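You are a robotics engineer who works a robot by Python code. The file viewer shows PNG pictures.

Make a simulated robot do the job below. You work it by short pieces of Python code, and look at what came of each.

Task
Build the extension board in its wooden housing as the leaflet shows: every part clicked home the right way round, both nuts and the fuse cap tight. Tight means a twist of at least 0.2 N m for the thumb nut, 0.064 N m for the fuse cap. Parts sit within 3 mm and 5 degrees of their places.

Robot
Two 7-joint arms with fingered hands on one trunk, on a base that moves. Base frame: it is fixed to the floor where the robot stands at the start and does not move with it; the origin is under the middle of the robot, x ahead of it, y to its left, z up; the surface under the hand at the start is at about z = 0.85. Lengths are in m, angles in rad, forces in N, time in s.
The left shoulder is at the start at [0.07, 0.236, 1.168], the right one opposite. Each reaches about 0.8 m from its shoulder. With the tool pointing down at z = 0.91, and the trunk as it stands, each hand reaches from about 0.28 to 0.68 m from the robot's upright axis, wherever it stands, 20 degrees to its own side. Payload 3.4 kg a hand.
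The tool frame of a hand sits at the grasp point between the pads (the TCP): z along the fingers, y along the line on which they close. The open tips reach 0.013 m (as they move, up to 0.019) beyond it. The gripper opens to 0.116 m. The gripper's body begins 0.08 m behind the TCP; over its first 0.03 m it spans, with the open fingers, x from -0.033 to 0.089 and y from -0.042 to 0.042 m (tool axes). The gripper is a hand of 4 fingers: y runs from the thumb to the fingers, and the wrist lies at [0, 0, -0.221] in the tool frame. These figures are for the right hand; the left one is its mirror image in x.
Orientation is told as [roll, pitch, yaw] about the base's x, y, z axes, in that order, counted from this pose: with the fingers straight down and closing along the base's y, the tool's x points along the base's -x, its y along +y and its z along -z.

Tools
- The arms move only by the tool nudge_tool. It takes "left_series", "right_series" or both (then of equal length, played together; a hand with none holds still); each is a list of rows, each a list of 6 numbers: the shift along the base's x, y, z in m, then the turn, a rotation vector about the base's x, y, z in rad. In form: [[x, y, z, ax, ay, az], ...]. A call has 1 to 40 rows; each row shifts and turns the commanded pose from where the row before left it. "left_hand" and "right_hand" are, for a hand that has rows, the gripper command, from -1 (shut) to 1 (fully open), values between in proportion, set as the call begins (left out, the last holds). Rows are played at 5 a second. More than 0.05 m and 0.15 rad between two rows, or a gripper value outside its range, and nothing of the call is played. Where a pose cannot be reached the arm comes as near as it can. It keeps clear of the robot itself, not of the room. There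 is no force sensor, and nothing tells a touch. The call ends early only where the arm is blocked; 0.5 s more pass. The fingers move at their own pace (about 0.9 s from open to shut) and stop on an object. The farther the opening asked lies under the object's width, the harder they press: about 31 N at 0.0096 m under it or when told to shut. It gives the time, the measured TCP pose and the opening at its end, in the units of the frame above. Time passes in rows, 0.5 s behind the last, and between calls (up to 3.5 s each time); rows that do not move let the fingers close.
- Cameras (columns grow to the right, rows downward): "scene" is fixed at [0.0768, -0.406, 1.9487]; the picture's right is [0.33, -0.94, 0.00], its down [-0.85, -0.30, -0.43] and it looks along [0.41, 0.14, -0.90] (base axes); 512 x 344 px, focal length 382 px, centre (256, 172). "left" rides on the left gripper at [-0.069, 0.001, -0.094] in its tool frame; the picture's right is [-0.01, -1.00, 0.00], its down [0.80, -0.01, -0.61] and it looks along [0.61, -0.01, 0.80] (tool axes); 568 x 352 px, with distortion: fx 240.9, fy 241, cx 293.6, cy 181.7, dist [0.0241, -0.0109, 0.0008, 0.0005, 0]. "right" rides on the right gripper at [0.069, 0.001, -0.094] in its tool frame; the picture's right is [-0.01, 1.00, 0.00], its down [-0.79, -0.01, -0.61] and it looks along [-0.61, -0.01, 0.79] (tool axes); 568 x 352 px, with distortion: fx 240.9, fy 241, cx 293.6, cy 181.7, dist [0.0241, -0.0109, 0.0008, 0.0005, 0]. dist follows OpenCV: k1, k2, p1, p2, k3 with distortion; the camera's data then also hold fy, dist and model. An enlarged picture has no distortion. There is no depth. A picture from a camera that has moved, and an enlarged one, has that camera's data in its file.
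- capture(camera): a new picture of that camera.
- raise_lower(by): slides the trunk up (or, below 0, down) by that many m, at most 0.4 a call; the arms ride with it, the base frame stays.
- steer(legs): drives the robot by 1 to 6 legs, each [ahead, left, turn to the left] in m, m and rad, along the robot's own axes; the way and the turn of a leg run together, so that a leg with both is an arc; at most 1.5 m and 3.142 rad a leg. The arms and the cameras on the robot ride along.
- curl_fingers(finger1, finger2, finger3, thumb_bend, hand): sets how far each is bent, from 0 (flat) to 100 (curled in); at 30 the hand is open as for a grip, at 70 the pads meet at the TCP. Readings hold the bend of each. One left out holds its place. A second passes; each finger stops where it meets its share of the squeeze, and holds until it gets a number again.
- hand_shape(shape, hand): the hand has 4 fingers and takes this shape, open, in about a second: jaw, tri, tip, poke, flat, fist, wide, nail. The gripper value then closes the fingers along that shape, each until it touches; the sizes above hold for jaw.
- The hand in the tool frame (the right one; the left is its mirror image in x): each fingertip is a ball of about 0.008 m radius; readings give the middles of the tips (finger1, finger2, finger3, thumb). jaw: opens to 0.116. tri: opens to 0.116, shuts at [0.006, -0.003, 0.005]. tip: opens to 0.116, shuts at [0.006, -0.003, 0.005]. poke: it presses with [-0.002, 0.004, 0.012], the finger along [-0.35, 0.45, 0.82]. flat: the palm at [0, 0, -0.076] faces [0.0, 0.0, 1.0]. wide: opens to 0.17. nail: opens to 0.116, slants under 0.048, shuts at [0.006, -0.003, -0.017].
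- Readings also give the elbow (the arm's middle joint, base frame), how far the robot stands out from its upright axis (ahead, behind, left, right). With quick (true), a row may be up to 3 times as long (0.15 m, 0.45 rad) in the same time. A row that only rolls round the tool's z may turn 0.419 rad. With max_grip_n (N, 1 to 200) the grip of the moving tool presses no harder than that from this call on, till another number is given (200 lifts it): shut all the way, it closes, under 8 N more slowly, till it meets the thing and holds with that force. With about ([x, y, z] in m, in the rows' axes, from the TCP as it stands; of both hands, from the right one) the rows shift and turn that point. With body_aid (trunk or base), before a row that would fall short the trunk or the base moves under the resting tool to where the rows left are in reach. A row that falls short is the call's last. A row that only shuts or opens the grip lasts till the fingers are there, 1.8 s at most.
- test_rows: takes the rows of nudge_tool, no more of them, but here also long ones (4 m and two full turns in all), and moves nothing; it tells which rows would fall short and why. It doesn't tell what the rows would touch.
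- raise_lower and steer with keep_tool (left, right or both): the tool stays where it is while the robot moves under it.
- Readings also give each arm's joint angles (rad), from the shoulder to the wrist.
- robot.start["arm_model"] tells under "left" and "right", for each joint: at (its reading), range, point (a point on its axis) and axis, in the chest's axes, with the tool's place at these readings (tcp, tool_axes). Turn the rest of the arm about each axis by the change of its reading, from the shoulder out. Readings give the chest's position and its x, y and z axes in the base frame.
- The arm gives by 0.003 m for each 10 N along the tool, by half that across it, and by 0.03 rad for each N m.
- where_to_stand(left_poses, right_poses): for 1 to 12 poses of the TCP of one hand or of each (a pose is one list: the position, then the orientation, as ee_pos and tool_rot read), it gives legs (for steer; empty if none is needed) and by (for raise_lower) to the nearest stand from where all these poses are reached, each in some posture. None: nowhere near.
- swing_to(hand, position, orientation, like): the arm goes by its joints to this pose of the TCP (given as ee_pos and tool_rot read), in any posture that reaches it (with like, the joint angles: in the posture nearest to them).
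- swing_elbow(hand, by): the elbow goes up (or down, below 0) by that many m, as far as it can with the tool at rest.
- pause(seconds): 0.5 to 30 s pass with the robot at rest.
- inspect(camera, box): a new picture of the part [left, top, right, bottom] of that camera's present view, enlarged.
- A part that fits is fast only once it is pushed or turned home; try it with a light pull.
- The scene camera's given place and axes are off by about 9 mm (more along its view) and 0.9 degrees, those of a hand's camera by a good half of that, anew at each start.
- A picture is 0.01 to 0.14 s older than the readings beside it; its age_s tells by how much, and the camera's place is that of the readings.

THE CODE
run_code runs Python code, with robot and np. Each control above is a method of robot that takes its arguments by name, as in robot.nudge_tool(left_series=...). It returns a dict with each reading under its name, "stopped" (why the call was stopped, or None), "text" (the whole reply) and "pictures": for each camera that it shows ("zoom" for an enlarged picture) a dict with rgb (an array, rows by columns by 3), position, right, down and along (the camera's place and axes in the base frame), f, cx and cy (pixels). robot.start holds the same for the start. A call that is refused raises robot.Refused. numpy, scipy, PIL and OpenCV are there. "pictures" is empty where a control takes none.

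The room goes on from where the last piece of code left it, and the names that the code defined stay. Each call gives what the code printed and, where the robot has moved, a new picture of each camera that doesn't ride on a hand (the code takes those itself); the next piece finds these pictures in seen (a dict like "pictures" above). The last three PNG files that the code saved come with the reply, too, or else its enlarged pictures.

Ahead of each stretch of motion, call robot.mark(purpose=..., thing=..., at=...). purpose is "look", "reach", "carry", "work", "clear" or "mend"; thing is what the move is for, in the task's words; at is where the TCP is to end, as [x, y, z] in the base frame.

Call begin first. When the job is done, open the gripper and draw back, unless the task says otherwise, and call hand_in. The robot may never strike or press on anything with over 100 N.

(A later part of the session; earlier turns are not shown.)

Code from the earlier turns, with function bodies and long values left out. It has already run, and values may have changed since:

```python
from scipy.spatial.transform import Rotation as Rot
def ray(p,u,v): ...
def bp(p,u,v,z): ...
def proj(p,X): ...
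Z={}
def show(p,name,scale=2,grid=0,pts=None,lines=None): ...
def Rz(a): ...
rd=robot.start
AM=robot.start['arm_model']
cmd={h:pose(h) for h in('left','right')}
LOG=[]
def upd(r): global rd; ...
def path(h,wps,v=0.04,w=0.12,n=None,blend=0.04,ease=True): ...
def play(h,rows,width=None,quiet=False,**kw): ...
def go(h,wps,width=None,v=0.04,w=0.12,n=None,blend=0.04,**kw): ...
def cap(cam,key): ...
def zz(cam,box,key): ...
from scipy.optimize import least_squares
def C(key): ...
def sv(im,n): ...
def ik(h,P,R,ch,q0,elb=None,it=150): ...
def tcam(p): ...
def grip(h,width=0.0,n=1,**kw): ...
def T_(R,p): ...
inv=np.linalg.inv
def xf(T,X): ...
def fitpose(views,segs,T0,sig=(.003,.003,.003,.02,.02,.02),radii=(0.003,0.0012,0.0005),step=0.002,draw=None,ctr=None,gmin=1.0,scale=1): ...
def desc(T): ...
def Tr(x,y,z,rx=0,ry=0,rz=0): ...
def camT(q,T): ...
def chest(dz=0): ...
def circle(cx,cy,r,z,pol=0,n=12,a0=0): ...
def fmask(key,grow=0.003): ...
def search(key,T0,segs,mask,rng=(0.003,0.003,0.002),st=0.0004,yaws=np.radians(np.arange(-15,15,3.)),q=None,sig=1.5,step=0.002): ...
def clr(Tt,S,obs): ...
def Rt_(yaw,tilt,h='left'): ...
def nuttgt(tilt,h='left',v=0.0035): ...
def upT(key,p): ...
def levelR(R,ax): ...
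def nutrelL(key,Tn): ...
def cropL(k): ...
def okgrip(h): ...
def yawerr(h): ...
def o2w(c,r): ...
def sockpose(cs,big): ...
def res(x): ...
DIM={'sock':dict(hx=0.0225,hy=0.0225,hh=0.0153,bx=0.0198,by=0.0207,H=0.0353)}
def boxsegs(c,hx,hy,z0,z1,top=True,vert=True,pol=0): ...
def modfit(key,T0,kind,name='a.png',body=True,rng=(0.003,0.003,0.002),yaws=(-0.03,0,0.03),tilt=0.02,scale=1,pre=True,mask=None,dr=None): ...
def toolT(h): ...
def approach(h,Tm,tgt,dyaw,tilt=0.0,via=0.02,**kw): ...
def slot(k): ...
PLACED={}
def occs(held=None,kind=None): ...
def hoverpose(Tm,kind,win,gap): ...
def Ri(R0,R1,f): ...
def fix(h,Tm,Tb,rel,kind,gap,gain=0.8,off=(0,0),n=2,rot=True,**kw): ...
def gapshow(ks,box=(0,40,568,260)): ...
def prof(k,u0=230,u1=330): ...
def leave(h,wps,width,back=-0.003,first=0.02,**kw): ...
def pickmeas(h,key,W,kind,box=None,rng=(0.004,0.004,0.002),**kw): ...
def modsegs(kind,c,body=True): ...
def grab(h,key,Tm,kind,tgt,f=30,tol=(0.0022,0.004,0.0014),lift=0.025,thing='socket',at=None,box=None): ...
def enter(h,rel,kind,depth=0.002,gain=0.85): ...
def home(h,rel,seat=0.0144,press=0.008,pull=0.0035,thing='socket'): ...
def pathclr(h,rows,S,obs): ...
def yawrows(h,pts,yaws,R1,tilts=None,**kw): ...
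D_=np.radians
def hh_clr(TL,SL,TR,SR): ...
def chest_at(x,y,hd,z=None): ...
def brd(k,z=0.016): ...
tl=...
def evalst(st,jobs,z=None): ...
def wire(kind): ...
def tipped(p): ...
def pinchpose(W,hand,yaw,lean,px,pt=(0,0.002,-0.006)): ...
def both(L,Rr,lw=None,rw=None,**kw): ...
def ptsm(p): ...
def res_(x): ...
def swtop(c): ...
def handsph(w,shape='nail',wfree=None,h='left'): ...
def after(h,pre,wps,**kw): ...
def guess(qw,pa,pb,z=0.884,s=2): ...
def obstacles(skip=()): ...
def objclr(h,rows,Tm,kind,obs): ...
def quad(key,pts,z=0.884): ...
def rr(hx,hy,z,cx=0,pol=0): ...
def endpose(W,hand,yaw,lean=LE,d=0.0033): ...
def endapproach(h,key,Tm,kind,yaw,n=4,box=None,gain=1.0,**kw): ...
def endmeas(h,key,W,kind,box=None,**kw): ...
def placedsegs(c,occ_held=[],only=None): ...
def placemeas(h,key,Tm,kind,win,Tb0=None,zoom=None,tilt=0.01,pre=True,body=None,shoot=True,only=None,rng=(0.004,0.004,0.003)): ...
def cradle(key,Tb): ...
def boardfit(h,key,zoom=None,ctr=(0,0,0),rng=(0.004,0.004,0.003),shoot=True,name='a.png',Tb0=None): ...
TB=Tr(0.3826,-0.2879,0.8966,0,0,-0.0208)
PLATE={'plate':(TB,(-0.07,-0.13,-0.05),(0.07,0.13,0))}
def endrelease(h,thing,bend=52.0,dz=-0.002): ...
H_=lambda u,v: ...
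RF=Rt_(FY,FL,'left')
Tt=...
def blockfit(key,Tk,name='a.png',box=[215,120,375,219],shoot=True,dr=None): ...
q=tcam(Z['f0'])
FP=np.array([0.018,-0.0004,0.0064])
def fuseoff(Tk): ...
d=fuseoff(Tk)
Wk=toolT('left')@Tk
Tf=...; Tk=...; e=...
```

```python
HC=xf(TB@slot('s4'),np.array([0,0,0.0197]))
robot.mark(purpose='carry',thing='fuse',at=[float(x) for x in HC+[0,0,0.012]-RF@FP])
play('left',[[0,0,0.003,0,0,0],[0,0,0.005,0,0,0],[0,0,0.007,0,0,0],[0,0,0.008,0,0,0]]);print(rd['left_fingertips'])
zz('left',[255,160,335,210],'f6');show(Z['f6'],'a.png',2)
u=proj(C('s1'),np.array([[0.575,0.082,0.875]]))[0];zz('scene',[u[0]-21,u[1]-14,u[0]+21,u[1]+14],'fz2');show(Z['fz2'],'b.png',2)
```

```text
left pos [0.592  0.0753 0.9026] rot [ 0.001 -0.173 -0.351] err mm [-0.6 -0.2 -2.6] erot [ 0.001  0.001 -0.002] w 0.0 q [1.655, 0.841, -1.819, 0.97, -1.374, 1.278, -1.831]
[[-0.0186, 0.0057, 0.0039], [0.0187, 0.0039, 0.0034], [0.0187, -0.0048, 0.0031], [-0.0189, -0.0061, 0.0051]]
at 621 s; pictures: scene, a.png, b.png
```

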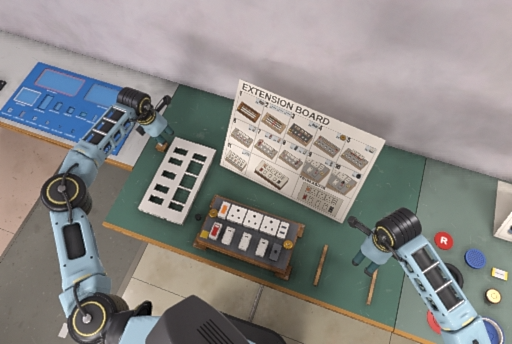

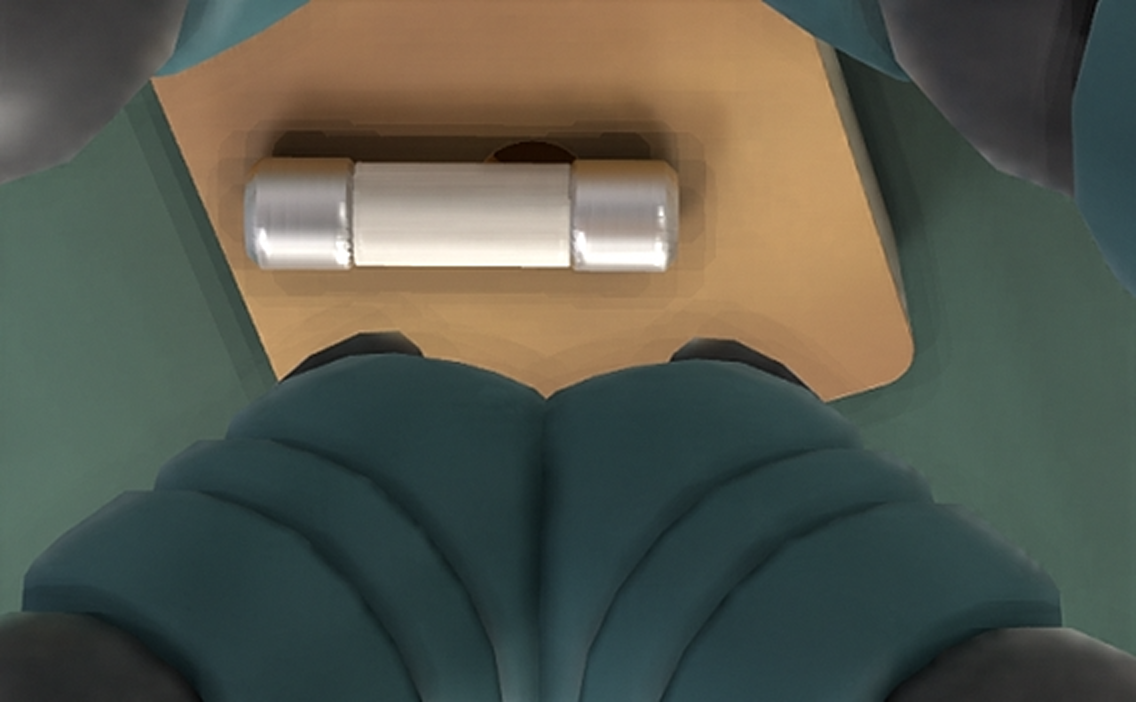

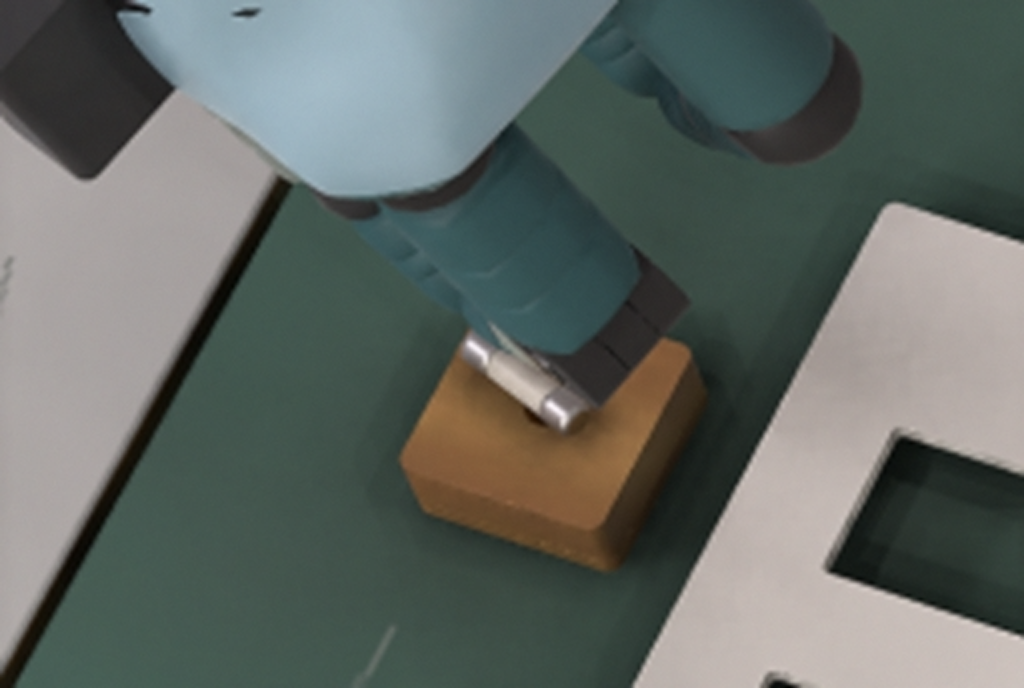

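```python
Tt=toolT('left');qw=camT(tcam(Z['f6']),inv(Tt))
a=bp(qw,*H_(247,214),0.8626);b=bp(qw,*H_(679,215),0.8626);print(a,b,np.linalg.norm(a-b),np.degrees(np.arctan2(*(a-b)[1::-1])))
FA,FB=a,b
n=0
for L in LOG:
    for hh in('left','right'):
        if L.get(hh+'_shape')=='nail' and L[hh+'_width']<0.022 and n<14 and (n==0 or L['time']-tl>4): print(L['time'],hh,L[hh+'_width'],L[hh+'_fingertips']);n+=1;tl=L['time']
NP=np.array([0.018+0.014,-0.0004,-0.0065])   # the fuse's free end in the tool
def horiz(psi,pitch,gap=0.003):
    R=Rt_(D_(psi),D_(-90+pitch),'left');return T_(R,HC+[0,0,gap]-R@NP)
for st in[tuple(rd['robot x, y, heading']),(-0.12,-0.40,0),(-0.17,-0.5,0)]:
    print(st);ch=chest_at(*st)
    for psi in(0,-20,-40,-60,-80):
        T=horiz(psi,5,-0.007);best=None
        for q0 in([1.0,0.5,-1.0,1.5,-1.0,0.5,0],[0.3,0.3,0,1.5,0,0,0],[1.4,0.8,-1.4,1.8,0,1.0,-1.5],[0.5,1.0,-0.8,1.8,1,-0.5,-1]):
            qq_,e,pts=ik('left',T[:3,3],T[:3,:3],ch,np.array(q0,float))
            if best is None or e<best[1]-1e-4: best=(qq_,e,pts)
        print(' ',psi,np.round(best[0],2),round(best[1]*1000,1),'elbow',np.round(best[2][3],2),'wrist',np.round(xf(T,np.array([0,0,-0.221])),2),{k:v for k,v in clr(T,handsph(0.0,'nail'),{**obstacles(('s4',)),**PLATE}).items() if v<8})
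```

```text
[0.5798 0.0952 0.8626] [0.573  0.0761 0.8626] 0.020292209452747175 70.43201102922055
131.1 right 0.0132 [[0.0195, 0.0154, -0.0164], [-0.0194, 0.016, -0.0166], [-0.0193, -0.0146, -0.0162], [0.0192, -0.0134, -0.0173]]
137.1 right 0.0131 [[0.0195, 0.0154, -0.0164], [-0.0194, 0.016, -0.0166], [-0.0193, -0.0146, -0.0162], [0.0192, -0.0134, -0.0173]]
142.0 right 0.0136 [[0.0189, 0.016, -0.0174], [-0.0192, 0.0154, -0.0164], [-0.0191, -0.0137, -0.0167], [0.0192, -0.0138, -0.017]]
152.3 right 0.0138 [[0.0187, 0.0188, -0.0171], [-0.0192, 0.008, -0.0168], [-0.0188, -0.0082, -0.0173], [0.0191, -0.0179, -0.0166]]
156.4 right 0.011 [[0.0188, 0.0168, -0.0174], [-0.0186, 0.0073, -0.017], [-0.0192, -0.0067, -0.0171], [0.0194, -0.0167, -0.0168]]
162.0 right 0.0085 [[0.0189, 0.0141, -0.0181], [-0.0191, 0.0055, -0.0176], [-0.0186, -0.0062, -0.0181], [0.0188, -0.0135, -0.0177]]
170.4 right 0.0108 [[0.0182, 0.0183, -0.0165], [-0.0197, 0.0071, -0.0173], [-0.0189, -0.0064, -0.0171], [0.0192, -0.0174, -0.0168]]
177.2 right 0.0098 [[0.0193, 0.0137, -0.0186], [-0.0187, 0.0053, -0.0183], [-0.0182, -0.0046, -0.0189], [0.0189, -0.0143, -0.0195]]
187.7 right 0.0126 [[0.0187, 0.019, -0.017], [-0.0194, 0.0067, -0.017], [-0.0188, -0.0073, -0.0166], [0.0197, -0.0172, -0.0179]]
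193.4 right 0.0092 [[0.0189, 0.0146, -0.0186], [-0.0188, 0.0052, -0.0188], [-0.0191, -0.0048, -0.0181], [0.0198, -0.0134, -0.019]]
199.3 right 0.0125 [[0.0192, 0.0184, -0.0171], [-0.0189, 0.0076, -0.0173], [-0.0188, -0.0075, -0.0171], [0.0192, -0.0172, -0.0167]]
204.9 right 0.0096 [[0.0184, 0.0135, -0.0187], [-0.0189, 0.0043, -0.0196], [-0.0187, -0.0053, -0.0193], [0.0193, -0.0132, -0.0188]]
211.0 right 0.0127 [[0.019, 0.0177, -0.0172], [-0.0184, 0.0069, -0.0163], [-0.0195, -0.0072, -0.017], [0.019, -0.0188, -0.0173]]
216.4 right 0.0106 [[0.0193, 0.0143, -0.0188], [-0.019, 0.0043, -0.0202], [-0.019, -0.005, -0.0201], [0.018, -0.015, -0.0203]]
(-0.0208, -0.3355, 0.013)
  0 [-0.35 -0.04 -1.09  2.06  1.56  1.01 -0.46] 0.0 elbow [-0.03 -0.13  0.88] wrist [ 0.14 -0.38  0.96] {'s3': 1.8, 's3_top': -1.2}
  -20 [-0.94 -0.35 -0.73  2.27  0.09 -0.13  0.72] 0.0 elbow [-0.14 -0.21  0.98] wrist [ 0.15 -0.3   0.96] {'s3': 1.7, 's3_top': -2.1}
  -40 [-0.44  0.21 -0.69  2.37 -0.01 -0.41  1.46] 0.0 elbow [-0.05 -0.06  0.89] wrist [ 0.19 -0.24  0.96] {'s3': 1.8, 's3_top': -2.2}
  -60 [ 0.1   0.72 -0.88  2.32 -2.74  0.28 -1.45] 0.0 elbow [0.09 0.07 0.93] wrist [ 0.24 -0.19  0.96] {'b3': 7.2, 's3': 0.9, 's3_top': -2.0, 's2': 3.1, 's2_top': -0.7}
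  -80 [ 0.37  0.79 -0.94  2.14 -1.25  0.41 -2.71] 0.0 elbow [0.14 0.08 0.96] wrist [ 0.31 -0.17  0.96] {'b3': -0.7, 's3': 3.1, 's3_top': 2.7, 's2': 3.1, 's2_top': -0.9, 's1': 1.1, 's1_top': -1.7, 's0': -5.4, 's0_top': -5.7, 'plate': 3.4}
(-0.12, -0.4, 0)
  0 [ 1.02  0.42 -1.77  2.1  -0.55 -1.76 -3.  ] 10.7 elbow [ 0.17 -0.08  1.  ] wrist [ 0.14 -0.38  0.96] {'s3': 1.8, 's3_top': -1.2}
  -20 [-0.34 -0.01 -0.52  2.24 -0.36 -0.45  1.74] 0.0 elbow [-0.12 -0.18  0.88] wrist [ 0.15 -0.3   0.96] {'s3': 1.7, 's3_top': -2.1}
  -40 [-0.11  0.42 -0.49  2.22  0.38 -0.41  1.52] 0.0 elbow [-0.05 -0.06  0.89] wrist [ 0.19 -0.24  0.96] {'s3': 1.8, 's3_top': -2.2}
  -60 [ 0.41  0.9  -0.9   2.07 -1.36  0.14 -2.5 ] 0.0 elbow [0.04 0.04 0.98] wrist [ 0.24 -0.19  0.96] {'b3': 7.2, 's3': 0.9, 's3_top': -2.0, 's2': 3.1, 's2_top': -0.7}
  -80 [ 0.44  0.74 -0.73  1.8  -0.94  0.72 -2.94] 0.0 elbow [0.06 0.01 0.96] wrist [ 0.31 -0.17  0.96] {'b3': -0.7, 's3': 3.1, 's3_top': 2.7, 's2': 3.1, 's2_top': -0.9, 's1': 1.1, 's1_top': -1.7, 's0': -5.4, 's0_top': -5.7, 'plate': 3.4}
(-0.17, -0.5, 0)
  0 [-0.25 -0.02 -0.39  2.18 -0.76 -0.57  2.16] 0.0 elbow [-0.14 -0.28  0.87] wrist [ 0.14 -0.38  0.96] {'s3': 1.8, 's3_top': -1.2}
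  -20 [-0.21  0.25 -0.25  2.21  0.14 -0.45  1.62] 0.0 elbow [-0.13 -0.2   0.88] wrist [ 0.15 -0.3   0.96] {'s3': 1.7, 's3_top': -2.1}
  -40 [ 0.07  0.88 -0.49  2.09 -2.39  0.14 -1.53] 0.0 elbow [-0.06 -0.06  0.96] wrist [ 0.19 -0.24  0.96] {'s3': 1.8, 's3_top': -2.2}
  -60 [ 0.21  0.85 -0.45  1.85 -0.96  0.55 -2.91] 0.0 elbow [-0.03 -0.06  0.96] wrist [ 0.24 -0.19  0.96] {'b3': 7.2, 's3': 0.9, 's3_top': -2.0, 's2': 3.1, 's2_top': -0.7}
  -80 [ 0.45  0.74 -0.52  1.52  2.28 -1.07  0.1 ] 0.0 elbow [ 0.02 -0.09  0.97] wrist [ 0.31 -0.17  0.96] {'b3': -0.7, 's3': 3.1, 's3_top': 2.7, 's2': 3.1, 's2_top': -0.9, 's1': 1.1, 's1_top': -1.7, 's0': -5.4, 's0_top': -5.7, 'plate': 3.4}
at 621 s; pictures: none, as the robot has not moved
```

```python
fy=np.arctan2(*(FA-FB)[1::-1]);RN=Rt_(fy,0,'left');NPIN=np.array([0.018,-0.0004,-0.0035])
pin=FA+(FB-FA)/np.linalg.norm(FB-FA)*0.0052;pin[2]=0.860;Pn=pin-RN@NPIN;print(Pn)
print({k:v for k,v in clr(T_(RN,Pn),handsph(0.013,'nail'),obstacles(('block',))).items() if v<30})
NP=np.array([0.018+0.015,-0.0004,-0.0065])
for psi in(-45,-55,-65):
    for pit in(4,7): print(psi,pit,{k:v for k,v in clr(horiz(psi,pit,-0.005),handsph(0.0,'nail'),{**obstacles(('s4',)),**PLATE}).items() if v<8})
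Th=horiz(-55,6,0.012)
wps=[(Pn+[0,0,0.03],RN),((0.52,0.0,0.96),Rt_(D_(30),D_(-10),'left')),((0.43,-0.17,0.985),Rt_(D_(-35),D_(-35),'left')),(Th[:3,3]+[0,0.02,0.025],Rt_(D_(-55),D_(-75),'left')),(Th[:3,3],Th[:3,:3]),(Th[:3,3]-[0,0,0.018],Th[:3,:3])]
rows=path('left',wps,v=0.06,w=0.25,blend=0.03);print(len(rows))
print(robot.test_rows(left_series=rows)['text'][:700])
for dz in(0,0.12):
    p,R=cmd['left'];p=p.copy();qq_=np.array(rd['left_joint angles']);ch=chest(dz)
    for i,r_ in enumerate(rows):
        p=p+r_[:3];R=Rot.from_rotvec(r_[3:]).as_matrix()@R;qq_,e,pts=ik('left',p,R,ch,qq_,it=12)
        if i%3==0 or i==len(rows)-1: print(dz,i,np.round(qq_,2),round(e*1000,1),np.round(pts[3],2))
```

```text
[0.5837 0.1074 0.8565]
{'cover': 25.2}
-45 4 {'s3': 3.5, 's3_top': 0.5, 's2_top': 7.8}
-45 7 {'s3': 4.7, 's3_top': 1.4}
-55 4 {'s3': 2.3, 's3_top': 0.6, 's2': 5.1, 's2_top': 3.5}
-55 7 {'s3': 3.7, 's3_top': 1.6, 's2_top': 7.0}
-65 4 {'b3': 5.7, 's3': 4.5, 's3_top': 0.9, 's2': 4.6, 's2_top': 0.6}
-65 7 {'b3': 6.6, 's3': 5.5, 's3_top': 2.0, 's2_top': 5.0}
21
left hand would fall short: row 17, 18, 19, 20, 21 (row 17: joint 4 at its end (1 is at the shoulder); short by 0.014 m and 0.052 rad; another posture of the arm reaches the last pose; with body_aid the robot looks for a place from which the rows are in reach)
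left fingertips at the last pose, as now bent (base frame): [[0.361, -0.385, 0.96], [0.357, -0.382, 0.922], [0.349, -0.387, 0.922], [0.351, -0.392, 0.96]]
0 0 [ 1.59  0.83 -1.7   0.94 -1.46  1.33 -1.75] 0.0 [0.25 0.09 1.15]
0 3 [ 1.49  0.77 -1.52  0.84 -1.62  1.43 -1.12] 0.0 [0.26 0.08 1.13]
0 6 [ 1.48  0.64 -1.5   0.57 -1.63  1.51 -0.54] 0.1 [0.28 0.05 1.13]
0 9 [ 1.49  0.97 -1.4   1.48 -1.75  1.61 -0.45] 0.0 [0.22 0.12 1.14]
0 12 [ 1.3   1.15 -1.16  2.07 -1.84  1.46 -0.72] 0.0 [0.18 0.14 1.12]
0 15 [ 1.05  1.21 -0.99  2.41 -1.95  1.14 -1.04] 0.0 [0.16 0.15 1.1 ]
0 18 [ 0.51  0.9  -1.04  2.51 -2.86  0.7  -0.9 ] 20.8 [0.15 0.1  0.99]
0 20 [-0.04  0.61 -0.8   2.36 -2.86  0.38 -1.45] 1.9 [0.06 0.04 0.91]
0.12 0 [ 1.36  0.71 -1.72  0.74 -1.41  1.1  -1.84] 0.0 [0.27 0.06 1.21]
0.12 3 [ 1.29  0.62 -1.57  0.57 -1.56  1.2  -1.23] 0.0 [0.28 0.04 1.2 ]
0.12 6 [ 1.27  0.56 -1.52  0.43 -1.58  1.27 -0.6 ] 10.4 [0.28 0.03 1.19]
0.12 9 [ 1.31  0.94 -1.5   1.42 -1.83  1.34 -0.43] 0.0 [0.22 0.11 1.22]
0.12 12 [ 1.09  1.14 -1.31  2.02 -2.09  1.19 -0.68] 0.0 [0.17 0.14 1.21]
0.12 15 [ 0.8   1.19 -1.18  2.33 -2.34  0.89 -1.01] 0.0 [0.14 0.15 1.18]
0.12 18 [-0.01  0.73 -0.84  2.27 -2.86  0.4  -1.37] 5.1 [0.06 0.07 1.05]
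0.12 20 [-0.06  0.59 -0.91  1.98 -2.69  0.   -1.73] 0.0 [0.05 0.04 1.02]
at 621 s; pictures: scene
```

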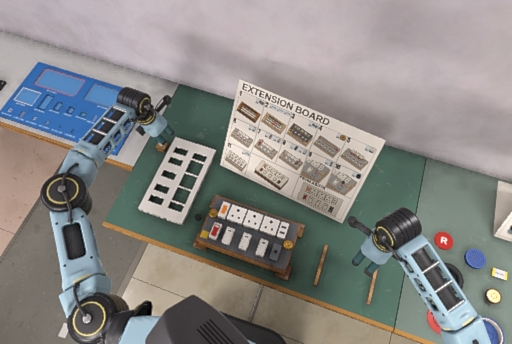

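```python
NPR=np.array([-0.019-0.015,-0.0006,-0.0077]);NPINR=np.array([-0.019,-0.0006,-0.005])
def horizR(psi,pitch,gap=0.003):
    R=Rt_(D_(psi+180),D_(-90+pitch),'right');return T_(R,HC+[0,0,gap]-R@NPR)
RNr=Rt_(fy+np.pi,0,'right');Pnr=pin-RNr@NPINR;print(Pnr,horizR(45,3)[:3,2],horizR(45,3)[:3,0])
for psi in(20,35,50,65,80): print(psi,{k:v for k,v in clr(horizR(psi,3,-0.007),handsph(0.0,'nail',h='right'),{**obstacles(('s4',)),**PLATE}).items() if v<12})
for st in[(0.0,0.05,0),(-0.02,0.04,0.08),(-0.02,0.09,0)]:
    ch=chest_at(*st);print(st)
    qq_,e,pts=ik('right',Pnr,RNr,ch,np.array([1.5,0,-1.5,0.8,-1.6,1.5,-1.8]));print('  pick',np.round(qq_,2),round(e*1000,1))
    for psi in(35,50,65):
        q2=qq_.copy();Th=horizR(psi,3)
        for f in np.linspace(0,1,16):
            R=Rt_(fy+np.pi+f*(D_(psi)-fy),D_(-87)*f**1.5,'right');q2,e,pts=ik('right',Pnr+(Th[:3,3]-Pnr)*f+[0,0,0.06*np.sin(np.pi*f)],R,ch,q2,it=15)
        print('  ',psi,np.round(q2,2),round(e*1000,1),'elbow',np.round(pts[3],2),'wrist',np.round(xf(Th,np.array([0,0,-0.221])),2))
    for n,P,y in(('cap',(0.387,-0.1235,0.856),180),('s4',HC+[0,0,0.005],180),('cover',(0.484,-0.02,0.86),180),('board',(0.383,-0.289,0.91),180)):
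        q2,e,pts=ik('right',P,Rt_(D_(y),0,'right'),ch,np.array([1.4,0.6,-1.4,1.8,-1.6,1.5,-0.5]));print('  ',n,np.round(q2,2),round(e*1000,1))
```

```text
[0.585 0.108 0.855] [ 0.7061  0.7061 -0.0523] [0.037  0.037  0.9986]
20 {'s3': 6.0, 's3_top': 7.6}
35 {}
50 {'nutR': 11.4}
65 {'nutR': 9.3}
80 {'nutR': 7.3}
(0.0, 0.05, 0)
  pick [ 1.43 -0.32 -1.55  0.33 -1.68  1.46 -2.12] 66.5
   35 [ 2.96 -0.4  -1.58  0.03 -1.71  1.68 -3.  ] 955.5 elbow [ 0.12 -0.05  1.38] wrist [ 0.18 -0.5   0.96]
   50 [ 2.97 -0.4  -1.56  0.03 -1.69  1.67 -3.  ] 965.1 elbow [ 0.11 -0.05  1.38] wrist [ 0.21 -0.54  0.96]
   65 [ 2.97 -0.4  -1.56  0.03 -1.68  1.69 -3.  ] 974.1 elbow [ 0.11 -0.05  1.38] wrist [ 0.26 -0.57  0.96]
   cap [ 1.28  0.97 -1.48  2.14 -1.79  1.53 -0.4 ] 0.0
   s4 [ 0.54  1.86 -0.69  2.11 -1.42  1.33 -1.22] 0.0
   cover [ 1.41  0.46 -1.57  1.58 -1.71  1.5  -0.45] 0.0
   board [ 0.81  1.45 -0.83  2.14 -1.65  1.61 -0.91] 0.0
(-0.02, 0.04, 0.08)
  pick [ 1.44 -0.25 -1.55  0.33 -1.67  1.46 -2.12] 21.9
   35 [ 2.95 -0.4  -1.59  0.03 -1.72  1.64 -3.  ] 968.2 elbow [ 0.11 -0.05  1.38] wrist [ 0.18 -0.5   0.96]
   50 [ 2.96 -0.4  -1.56  0.03 -1.69  1.64 -3.  ] 976.3 elbow [ 0.1  -0.05  1.38] wrist [ 0.21 -0.54  0.96]
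   65 [ 2.96 -0.4  -1.56  0.03 -1.68  1.66 -3.  ] 983.2 elbow [ 0.1  -0.05  1.38] wrist [ 0.26 -0.57  0.96]
   cap [ 1.22  1.03 -1.42  2.13 -1.8   1.54 -0.39] 0.0
   s4 [ 0.57  1.95 -0.77  2.11 -1.37  1.27 -1.22] 0.0
   cover [ 1.39  0.53 -1.53  1.56 -1.72  1.52 -0.45] 0.0
   board [ 0.7   1.53 -0.73  2.14 -1.61  1.56 -0.9 ] 0.0
(-0.02, 0.09, 0)
  pick [ 1.44 -0.26 -1.55  0.33 -1.67  1.46 -2.2 ] 19.2
   35 [ 2.97 -0.4  -1.53  0.03 -1.66  1.62 -3.  ] 982.9 elbow [ 0.09 -0.01  1.38] wrist [ 0.18 -0.5   0.96]
   50 [ 2.97 -0.4  -1.53  0.03 -1.65  1.64 -3.  ] 986.6 elbow [ 0.09 -0.01  1.38] wrist [ 0.21 -0.54  0.96]
   65 [ 2.97 -0.4  -1.53  0.03 -1.66  1.67 -3.  ] 991.8 elbow [ 0.09 -0.01  1.38] wrist [ 0.26 -0.57  0.96]
   cap [ 1.2   1.05 -1.38  2.08 -1.79  1.54 -0.55] 0.0
   s4 [ 0.52  1.8  -0.66  1.93 -1.43  1.38 -1.35] 0.0
   cover [ 1.39  0.54 -1.52  1.55 -1.72  1.52 -0.57] 0.2
   board [ 0.81  1.45 -0.81  2.   -1.64  1.6  -1.06] 0.0
at 621 s; pictures: none, as the robot has not moved
```

```python
for st in[(0.04,0.08,0),(0.02,0.12,0),(0.02,0.06,0.1)]:
    ch=chest_at(*st);print(st)
    qq_,e,pts=ik('right',Pnr,RNr,ch,np.array([1.5,0,-1.5,0.8,-1.6,1.5,-1.8]));print('  pick',np.round(qq_,2),round(e*1000,1))
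    for psi in(25,40,55):
        q2=qq_.copy();Th=horizR(psi,3)
        for f in np.linspace(0,1,20):
            R=Rt_(fy+np.pi+f*(D_(psi)-fy),D_(-87)*f**2,'right');q2,e,pts=ik('right',Pnr+(Th[:3,3]-Pnr)*f+[0,0,0.06*np.sin(np.pi*f)],R,ch,q2,it=15)
        print('  ',psi,np.round(q2,2),round(e*1000,1),'elbow',np.round(pts[3],2),'wrist',np.round(xf(Th,np.array([0,0,-0.221])),2))
    for n,P,y in(('cap',(0.387,-0.1235,0.856),180),('s4',HC+[0,0,0.005],180),('cover',(0.484,-0.02,0.86),180),('board',(0.383,-0.289,0.91),180)):
        q2,e,pts=ik('right',P,Rt_(D_(y),0,'right'),ch,np.array([1.4,0.6,-1.4,1.8,-1.6,1.5,-0.5]));print('  ',n,np.round(q2,2),round(e*1000,1))
```

```text
(0.04, 0.08, 0)
  pick [ 1.45 -0.03 -1.62  0.9  -1.63  1.46 -1.87] 0.0
   25 [ 2.11  2.57 -2.16  2.01 -0.62  0.99 -3.  ] 69.9 elbow [-0.07 -0.32  1.02] wrist [ 0.16 -0.47  0.96]
   40 [ 2.29  2.57 -2.16  1.78 -0.67  1.33 -3.  ] 39.1 elbow [-0.04 -0.32  0.99] wrist [ 0.19 -0.51  0.96]
   55 [ 2.46  2.46 -2.23  1.56 -0.7   1.63 -3.  ] 42.5 elbow [ 0.   -0.34  0.98] wrist [ 0.23 -0.55  0.96]
   cap [ 1.08  1.14 -1.32  2.32 -1.85  1.57 -0.42] 0.0
   s4 [ 0.62  2.07 -0.88  2.16 -1.33  1.2  -1.38] 0.0
   cover [ 1.37  0.63 -1.54  1.82 -1.75  1.53 -0.38] 0.1
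   board [ 0.52  1.75 -0.64  2.24 -1.51  1.38 -1.  ] 0.0
(0.02, 0.12, 0)
  pick [ 1.45  0.06 -1.6   0.9  -1.64  1.46 -1.95] 0.0
   25 [ 2.25  2.57 -2.15  1.82 -0.66  1.07 -3.  ] 38.6 elbow [-0.07 -0.28  1.  ] wrist [ 0.16 -0.47  0.96]
   40 [ 2.42  2.49 -2.18  1.57 -0.7   1.41 -3.  ] 39.5 elbow [-0.03 -0.3   0.98] wrist [ 0.19 -0.51  0.96]
   55 [ 2.62  2.34 -2.29  1.32 -0.72  1.72 -3.  ] 47.3 elbow [ 0.02 -0.33  0.98] wrist [ 0.23 -0.55  0.96]
   cap [ 0.99  1.22 -1.2   2.25 -1.82  1.55 -0.58] 0.0
   s4 [ 0.58  2.   -0.84  1.97 -1.32  1.24 -1.49] 0.0
   cover [ 1.37  0.72 -1.52  1.78 -1.74  1.52 -0.5 ] 0.2
   board [ 0.52  1.74 -0.64  2.09 -1.5   1.4  -1.15] 0.0
(0.02, 0.06, 0.1)
  pick [ 1.45  0.03 -1.6   0.87 -1.64  1.46 -1.86] 0.0
   25 [ 2.02  2.57 -2.13  2.08 -0.59  0.95 -3.  ] 110.1 elbow [-0.06 -0.35  1.04] wrist [ 0.16 -0.47  0.96]
   40 [ 2.18  2.57 -2.11  1.84 -0.63  1.27 -3.  ] 55.8 elbow [-0.04 -0.35  1.01] wrist [ 0.19 -0.51  0.96]
   55 [ 2.39  2.56 -2.13  1.62 -0.71  1.6  -3.  ] 39.6 elbow [-0.   -0.35  0.98] wrist [ 0.23 -0.55  0.96]
   cap [ 1.02  1.19 -1.25  2.32 -1.85  1.56 -0.37] 0.0
   s4 [ 0.66  2.17 -0.97  2.2  -1.29  1.14 -1.35] 0.0
   cover [ 1.37  0.69 -1.53  1.81 -1.74  1.52 -0.35] 0.2
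   board [ 0.54  1.88 -0.71  2.28 -1.46  1.28 -0.97] 0.0
at 621 s; pictures: none, as the robot has not moved
```

```python
import inspect as _i, time
p=cap('left','fz0');show(p,'a.png',2)
p=cap('scene','fs0');show(p,'b.png',2)
print(NP,NPR,HC,Pn,Pnr,pin)
print(np.round(RN,3));print(AM['left']['range'],AM['right']['range'])
for k,(kd,T) in PLACED.items(): print(k,kd,np.round((TB@T)[:3,3],4),DIM[kd])
```

```text
[ 0.033  -0.0004 -0.0065] [-0.034  -0.0006 -0.0077] [ 0.3479 -0.3762  0.9163] [0.5837 0.1074 0.8565] [0.585 0.108 0.855] [0.578  0.0903 0.86  ]
[[-0.335 -0.942  0.   ]
 [-0.942  0.335  0.   ]
 [ 0.     0.    -1.   ]]
[[-1.15192, 2.96706], [-0.40143, 2.56563], [-2.56563, 2.56563], [0.03491, 2.51327], [-2.86234, 2.86234], [-2.00713, 2.00713], [-3.00197, 3.00197]] [[-1.15192, 2.96706], [-0.40143, 2.56563], [-2.56563, 2.56563], [0.03491, 2.51327], [-2.86234, 2.86234], [-2.00713, 2.00713], [-3.00197, 3.00197]]
b2 sock [ 0.4156 -0.2886  0.9116] {'hx': 0.0225, 'hy': 0.0225, 'hh': 0.0153, 'bx': 0.0198, 'by': 0.0207, 'H': 0.0353}
b1 sock [ 0.4166 -0.2386  0.9116] {'hx': 0.0225, 'hy': 0.0225, 'hh': 0.0153, 'bx': 0.0198, 'by': 0.0207, 'H': 0.0353}
b3 sock [ 0.4146 -0.3386  0.9116] {'hx': 0.0225, 'hy': 0.0225, 'hh': 0.0153, 'bx': 0.0198, 'by': 0.0207, 'H': 0.0353}
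s3 sw [ 0.3487 -0.3372  0.9116] {'hx': 0.0225, 'hy': 0.011, 'hh': 0.0152, 'bx': 0.0198, 'by': 0.0094, 'H': 0.0351, 'over': 0.004, 'top': <function swtop at 0x7f4a0b569c60>, 'occ': [(array([[ 0.9953, -0.    , -0.0971,  0.    ],
       [ 0.    ,  1.    , -0.    ,  0.    ],
       [ 0.0971,  0.    ,  0.9953,  0.0022],
       [ 0.    ,  0.    ,  0.    ,  1.    ]]), (-0.0175, -0.0085, -0.004), (0.0175, 0.0085, 0.0006))]}
s2 sw [ 0.3497 -0.2872  0.9116] {'hx': 0.0225, 'hy': 0.011, 'hh': 0.0152, 'bx': 0.0198, 'by': 0.0094, 'H': 0.0351, 'over': 0.004, 'top': <function swtop at 0x7f4a0b569c60>, 'occ': [(array([[ 0.9953, -0.    , -0.0971,  0.    ],
       [ 0.    ,  1.    , -0.    ,  0.    ],
       [ 0.0971,  0.    ,  0.9953,  0.0022],
       [ 0.    ,  0.    ,  0.    ,  1.    ]]), (-0.0175, -0.0085, -0.004), (0.0175, 0.0085, 0.0006))]}
s1 sw [ 0.3507 -0.2372  0.9116] {'hx': 0.0225, 'hy': 0.011, 'hh': 0.0152, 'bx': 0.0198, 'by': 0.0094, 'H': 0.0351, 'over': 0.004, 'top': <function swtop at 0x7f4a0b569c60>, 'occ': [(array([[ 0.9953, -0.    , -0.0971,  0.    ],
       [ 0.    ,  1.    , -0.    ,  0.    ],
       [ 0.0971,  0.    ,  0.9953,  0.0022],
       [ 0.    ,  0.    ,  0.    ,  1.    ]]), (-0.0175, -0.0085, -0.004), (0.0175, 0.0085, 0.0006))]}
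b0 lamp [ 0.4174 -0.1996  0.9116] {'hx': 0.0225, 'hy': 0.011, 'hh': 0.0152, 'bx': 0.0198, 'by': 0.0094, 'H': 0.0351, 'over': 0.0015, 'top': <function <lambda> at 0x7f4a0b318ea0>, 'occ': []}
s0 sw [ 0.3516 -0.1982  0.9116] {'hx': 0.0225, 'hy': 0.011, 'hh': 0.0152, 'bx': 0.0198, 'by': 0.0094, 'H': 0.0351, 'over': 0.004, 'top': <function swtop at 0x7f4a0b569c60>, 'occ': [(array([[ 0.9953, -0.    , -0.0971,  0.    ],
       [ 0.    ,  1.    , -0.    ,  0.    ],
       [ 0.0971,  0.    ,  0.9953,  0.0022],
       [ 0.    ,  0.    ,  0.    ,  1.    ]]), (-0.0175, -0.0085, -0.004), (0.0175, 0.0085, 0.0006))]}
b4 usb [ 0.4137 -0.3776  0.9116] {'hx': 0.0225, 'hy': 0.011, 'hh': 0.0152, 'bx': 0.0198, 'by': 0.0094, 'H': 0.0351, 'over': 0.0, 'top': <function <lambda> at 0x7f4a0b571a80>, 'occ': []}
s4 hold [ 0.3479 -0.3762  0.9116] {'hx': 0.0225, 'hy': 0.011, 'hh': 0.0152, 'bx': 0.0198, 'by': 0.0094, 'H': 0.0351, 'over': 0.005, 'top': <function <lambda> at 0x7f4a0b548680>, 'occ': []}
at 621 s; pictures: a.png, b.png
```

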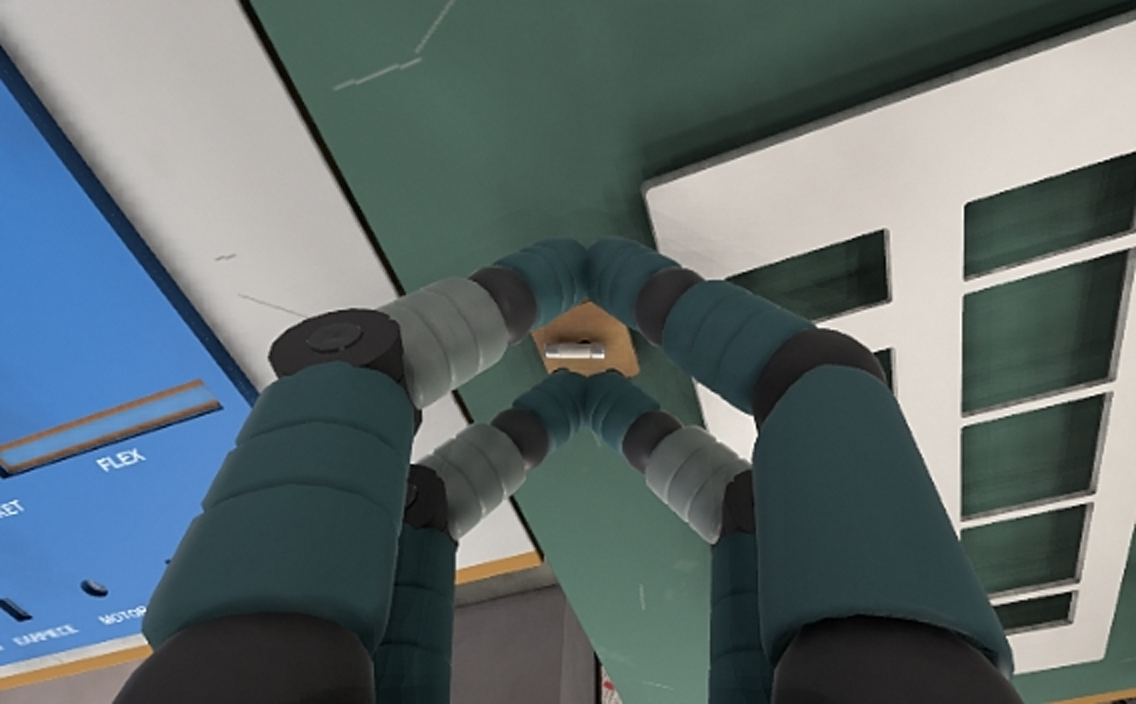

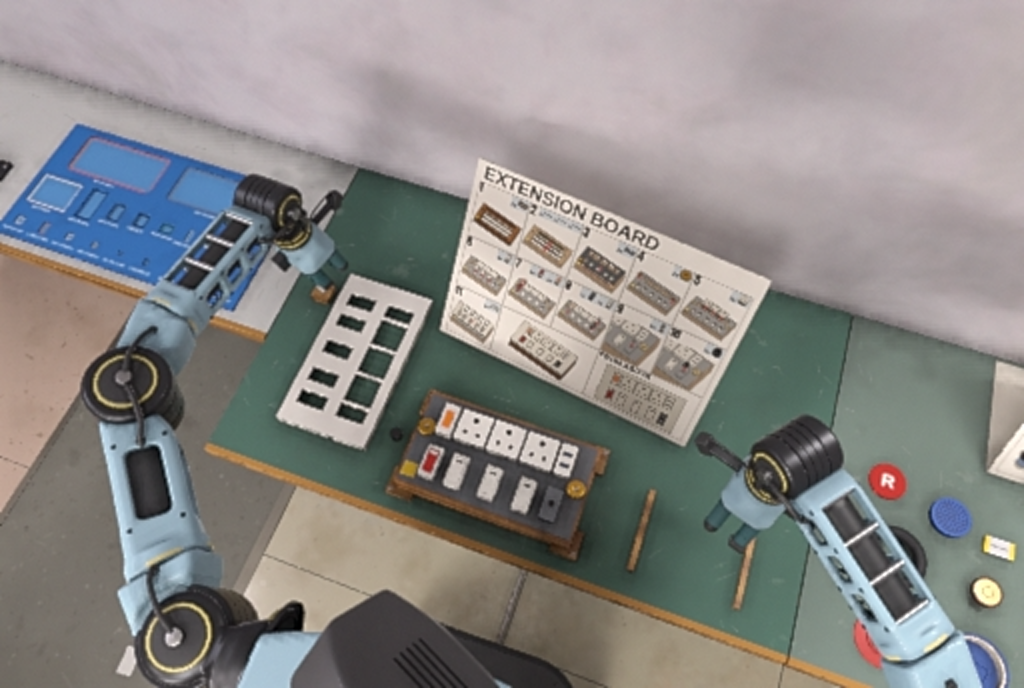

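```python
def Tbase(st): return T_(Rz(st[2]),[st[0],st[1],0])
def longrows(h,Ts,start=None):
    p,R=start or cmd[h];rows=[]
    for T in Ts:
        rows.append([float(x) for x in list(T[:3,3]-p)+list(Rot.from_matrix(T[:3,:3]@R.T).as_rotvec())]);p,R=T[:3,3],T[:3,:3]
    return rows
now=rd['robot x, y, heading']
Tpick=T_(RN,Pn)
def seqtest(st,psi,pitch=3):
    M=Tbase(now)@inv(Tbase(st))
    Th=horiz(psi,pitch,0.04);Te=horiz(psi,pitch,-0.008)
    Ts=[Tpick,Tr(0,0,0.08)@Tpick,M@Tr(0,0,0.03)@Th,M@Th,M@Te]
    r=robot.test_rows(left_series=longrows('left',Ts));return r
for st,psi in [((-0.17,-0.45,0),-10),((-0.2,-0.5,0),0),((-0.2,-0.55,0),10),((-0.15,-0.34,0),-20)]:
    r=seqtest(st,psi);print(st,psi,r['text'][:500])
    ch=chest_at(*st);T=horiz(psi,3,0)
    q,e,pts=ik('left',T[:3,3],T[:3,:3],ch,[1.0,0.8,-1.2,1.8,-1.5,0.2,-1.5]);print('   ',np.round(q,2),round(e*1000,1),np.round(pts[3],2))
print({k:v for k,v in r.items() if k!='text'})
```

```text
(-0.17, -0.45, 0) -10 left hand would fall short: row 3, 4, 5 (row 3: joint 3, 5 at its end (1 is at the shoulder); short by 0.06 m and 0.314 rad; another posture of the arm reaches the last pose; with body_aid the robot looks for a place from which the rows are in reach)
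left fingertips at the last pose, as now bent (base frame): [[0.509, -0.25, 0.958], [0.506, -0.252, 0.92], [0.504, -0.26, 0.92], [0.507, -0.262, 0.958]]
    [-0.39 -0.4  -0.25  2.16 -2.86  0.38 -2.27] 22.7 [-0.17 -0.33  0.9 ]
(-0.2, -0.5, 0) 0 left hand would fall short: row 3, 4, 5 (row 3: joint 3, 5 at its end (1 is at the shoulder); short by 0.032 m and 0.192 rad; another posture of the arm reaches the last pose; with body_aid the robot looks for a place from which the rows are in reach)
left fingertips at the last pose, as now bent (base frame): [[0.537, -0.197, 0.958], [0.534, -0.199, 0.92], [0.534, -0.208, 0.92], [0.537, -0.209, 0.958]]
    [ 1.81  0.43 -2.46  2.17 -2.86  1.64  0.77] 167.1 [ 0.13 -0.16  1.18]
(-0.2, -0.55, 0) 10 left hand would fall short: row 3, 4, 5 (row 3: joint 3, 5 at its end (1 is at the shoulder); short by 0.014 m and 0.105 rad; another posture of the arm reaches the last pose; with body_aid the robot looks for a place from which the rows are in reach)
left fingertips at the last pose, as now bent (base frame): [[0.535, -0.145, 0.958], [0.533, -0.148, 0.92], [0.534, -0.156, 0.92], [0.538, -0.157, 0.958]]
    [ 1.95  0.27 -2.57  2.1  -2.86  1.69  1.03] 38.1 [ 0.13 -0.25  1.22]
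(-0.15, -0.34, 0) -20 left hand would fall short: row 4, 5 (row 4: the arm would meet the robot's body; short by 0.02 m and 0.0 rad; another posture of the arm reaches the last pose; with body_aid the robot looks for a place from which the rows are in reach)
left fingertips at the last pose, as now bent (base frame): [[0.491, -0.363, 0.958], [0.487, -0.364, 0.92], [0.484, -0.372, 0.92], [0.487, -0.374, 0.958]]
    [-0.44 -0.4  -0.44  2.04 -2.86  0.34 -2.37] 42.9 [-0.16 -0.22  0.91]
{'stopped': None, 'left hand would fall short': "row 4, 5 (row 4: the arm would meet the robot's body; short by 0.02 m and 0.0 rad; another posture of the arm reaches the last pose; with body_aid the robot looks for a place from which the rows are in reach)", 'left fingertips at the last pose, as now bent (base frame)': [[0.491, -0.363, 0.958], [0.487, -0.364, 0.92], [0.484, -0.372, 0.92], [0.487, -0.374, 0.958]], 'pictures': {}}
at 621 s; pictures: scene
```

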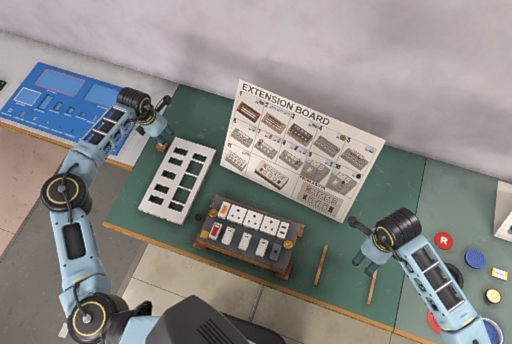

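```python
robot.mark(purpose='mend',thing='fuse',at=[float(x) for x in Pn])
upd(robot.hand_shape(shape='nail',hand='left'))
go('left',[(Pn+[0,0,0.022],Rt_(D_(50),0,'left')),(Pn+[0,0,0.010],RN)],width=0.015,v=0.02,w=0.14,blend=0.01)
print(rd['left_fingertips'],rd['left_bend'])
p=cap('left','fz1');show(p,'a.png',2)
p=zz('left',[235,170,355,244],'fz1z');q=C('fz1z');show(q,'b.png',2,lines=[[FA,FB]])
```

```text
left pos [0.5815 0.1087 0.8645] rot [0.    0.002 1.225] err mm [-2.2  1.3 -2. ] erot [-0.002  0.001 -0.004] w 0.015 q [1.545, 0.621, -1.847, 0.518, -1.325, 1.407, -0.476]
[[-0.0189, 0.0156, -0.0175], [0.0195, 0.0147, -0.0172], [0.0183, -0.0163, -0.0171], [-0.0199, -0.0163, -0.0183]] [70.0, 71.0, 70.0, 48.0]
at 626 s; pictures: scene, a.png, b.png
```

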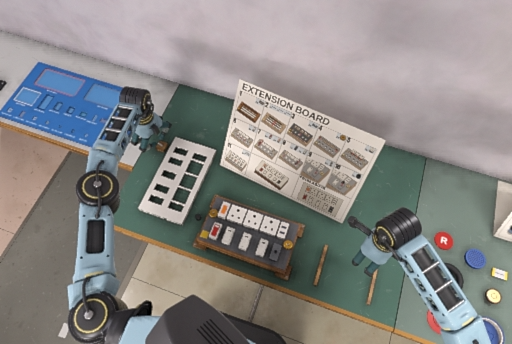

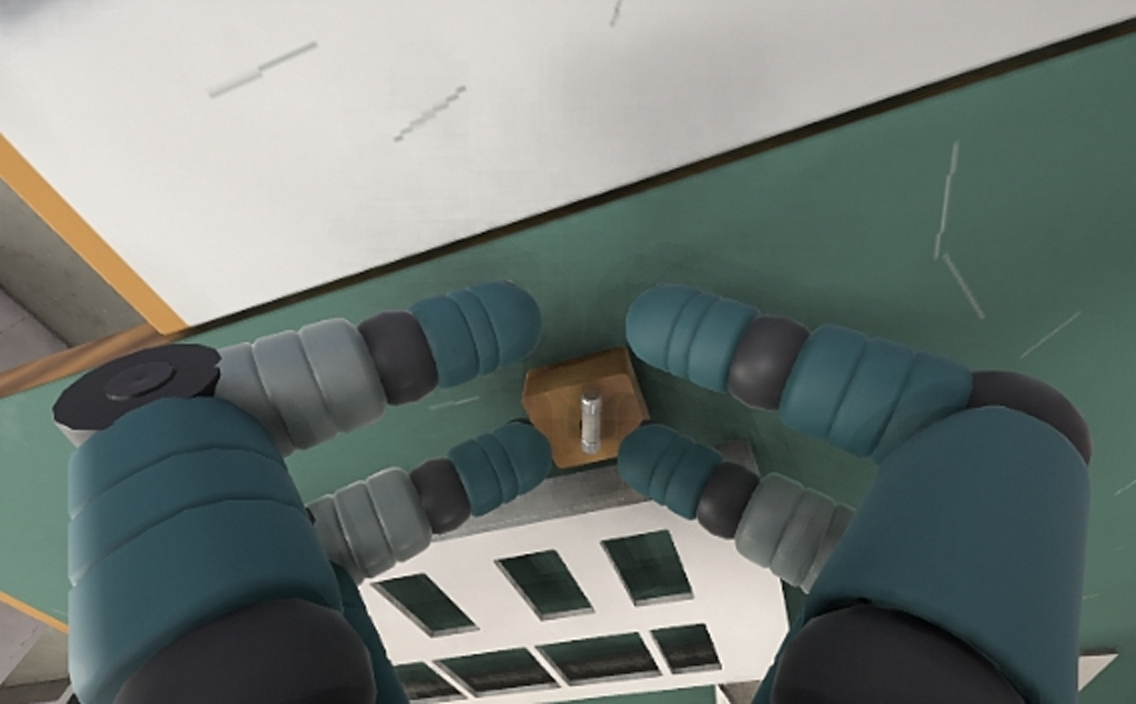

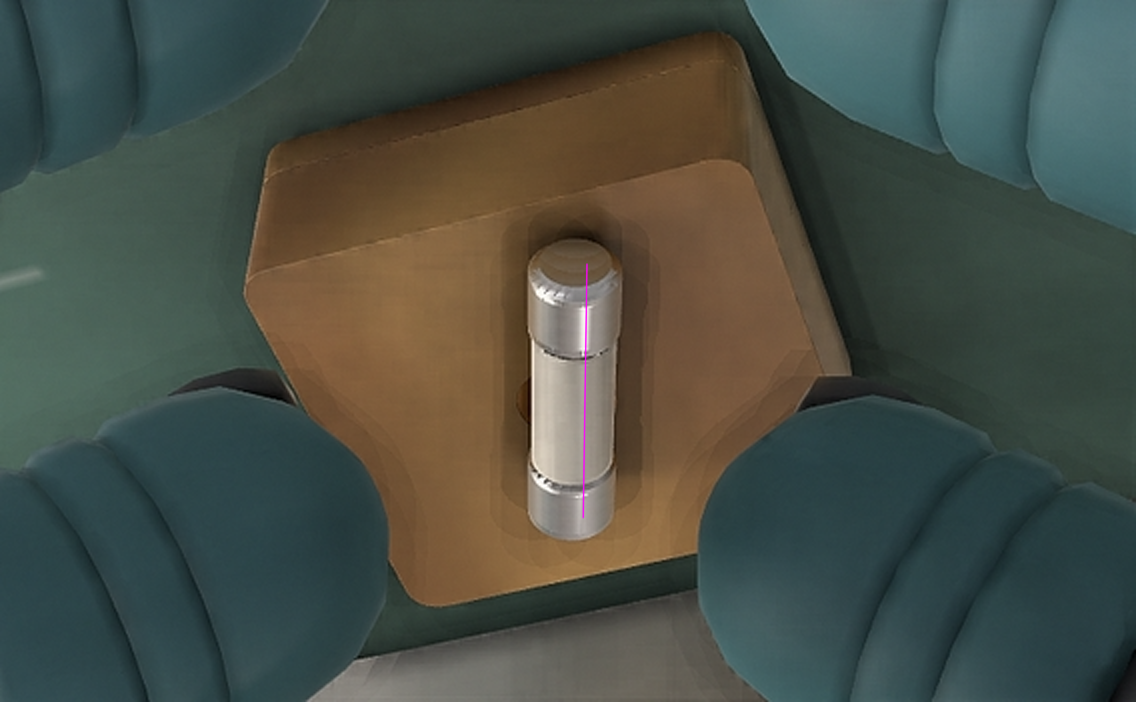

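```python
def cylsegs(c,r,z0,z1):
    """silhouette lines of a cylinder along local z, seen from c (local)"""
    d=np.hypot(c[0],c[1]);a=np.arctan2(c[1],c[0]);b=np.arccos(r/d)
    return [((r*np.cos(a+s*b),r*np.sin(a+s*b),z0),(r*np.cos(a+s*b),r*np.sin(a+s*b),z1),0) for s in(1,-1)]
key='fz1z';q=tcam(Z[key]);m=fmask(key,0.0012);Tl=toolT('left')
Tk=inv(Tl)@Tr(0.5756,0.083,0.860,0,0,-0.02)
c=xf(inv(Tk),q['position']);segs=boxsegs(c,0.015,0.015,-0.0118,0,vert=False)
Tk=search(key,Tk,segs,m,(0.002,0.002,0.0015),yaws=np.arange(-0.08,0.081,0.02),st=0.0003);dr={}
Tk=fitpose([(key,q,m)],segs,Tk,sig=(.002,.002,.002,.003,.003,.03),radii=(0.0008,0.0004,0.0003),step=0.001,draw=dr,scale=1)
print('block in tool',desc(Tk),'world',desc(Tl@Tk))
qb=camT(q,Tk)
A_=bp(qb,575,262,0.0026);print('near end',A_,'tool',xf(Tk,A_))
for v,u1,u2 in((320,528.5,621.5),(505,528,614.5)):
    a=bp(qb,(u1+u2)/2,v,0.0026);print('axis pt tool',xf(Tk,a),'dia',np.linalg.norm(bp(qb,u1,v,0.0026)-bp(qb,u2,v,0.0026)))
print('far top',xf(Tk,bp(qb,571,540,0.005)))
for u,v in((297,403),(240,370),(803,403),(850,378),(168,395),(905,400)):
    o,d=ray(q,u,v);print(u,v,[np.round((o+d*(x-o[0])/d[0])*1000,1) for x in(0.015,0.019)])
sv(dr[key],'a.png')
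```

```text
search 1.68 [-1.4  0.1 -0.3] 0
  fit n=120 med=0.020mm inl=1.00 dx=[ 0.1  0.2  0.3 -0.5 -2.3  1.6]
block in tool [26.65 -1.7   5.1 ] rv [-1828.7  2549.4     1.5] world [574.34  83.35 859.99] rv [ -0.5  -2.3 -18.4]
near end [ 0.031  -0.018   0.0026] tool [ 0.0337 -0.0368  0.0024]
axis pt tool [ 0.0443 -0.0385  0.0024] dia 0.011604902478347187
axis pt tool [ 0.0859 -0.0448  0.0025] dia 0.01268457821098432
far top [ 0.0913 -0.0451  0.0001]
297 403 [array([ 15. ,  -3.1, -31.6]), array([ 19. ,  -3.2, -28.7])]
240 370 [array([ 15. ,   2. , -28.2]), array([ 19. ,   2.1, -25.1])]
803 403 [array([ 15. , -46.9, -30.9]), array([ 19. , -49.1, -28. ])]
850 378 [array([ 15. , -52. , -28.2]), array([ 19. , -54.4, -25.2])]
168 395 [array([ 15. ,   8.1, -30.9]), array([ 19. ,   8.6, -28. ])]
905 400 [array([ 15. , -55.9, -30.5]), array([ 19. , -58.5, -27.5])]
at 626 s; pictures: a.png
```

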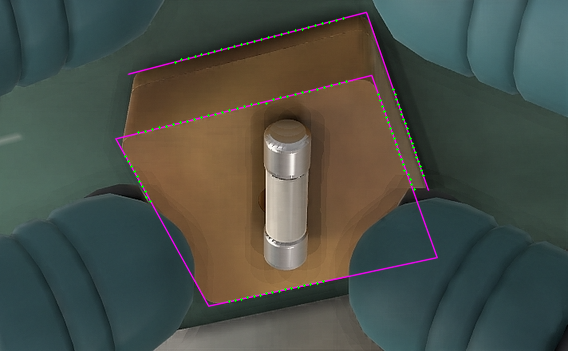

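```python
H2=lambda u,v:((u+.5)/2-.5,(v+.5)/2-.5)
A_=bp(qb,*H2(575,262),0.0026);print('near end tool',xf(Tk,A_)*1000)
for v,u1,u2 in((320,528.5,621.5),(505,528,614.5)):
    a=bp(qb,*H2((u1+u2)/2,v),0.0026);print('axis pt tool',xf(Tk,a)*1000,'dia',np.linalg.norm(bp(qb,*H2(u1,v),0.0026)-bp(qb,*H2(u2,v),0.0026)))
print('far top',xf(Tk,bp(qb,*H2(571,540),0.005))*1000)
for u,v in((297,403),(240,370),(803,403),(850,378),(168,395),(905,400),(388,525),(699,535)):
    o,d=ray(q,*H2(u,v));print(u,v,[np.round((o+d*(x-o[0])/d[0])*1000,1) for x in(0.015,0.019)])
```

```text
near end tool [13.5033 -2.1094  2.4657]
axis pt tool [17.7907 -2.1551  2.4775] dia 0.005187278456066997
axis pt tool [32.7509 -2.0903  2.5192] dia 0.005169074043449361
far top [33.1637 -2.0912  0.1203]
297 403 [array([15. , 12.2, -7.1]), array([19. , 12.9, -3.1])]
240 370 [array([15. , 15.5, -4.7]), array([19. , 16.3, -0.6])]
803 403 [array([ 15. , -14. ,  -6.7]), array([ 19. , -14.6,  -2.6])]
850 378 [array([ 15. , -16.6,  -4.8]), array([ 19. , -17.3,  -0.7])]
168 395 [array([15. , 19. , -6.7]), array([19. , 19.9, -2.6])]
905 400 [array([ 15. , -19.3,  -6.4]), array([ 19. , -20.1,  -2.3])]
388 525 [array([ 15. ,   6.9, -15.5]), array([ 19. ,   7.3, -11.8])]
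699 535 [array([ 15. ,  -8.2, -15.9]), array([ 19. ,  -8.5, -12.3])]
at 626 s; pictures: none, as the robot has not moved
```

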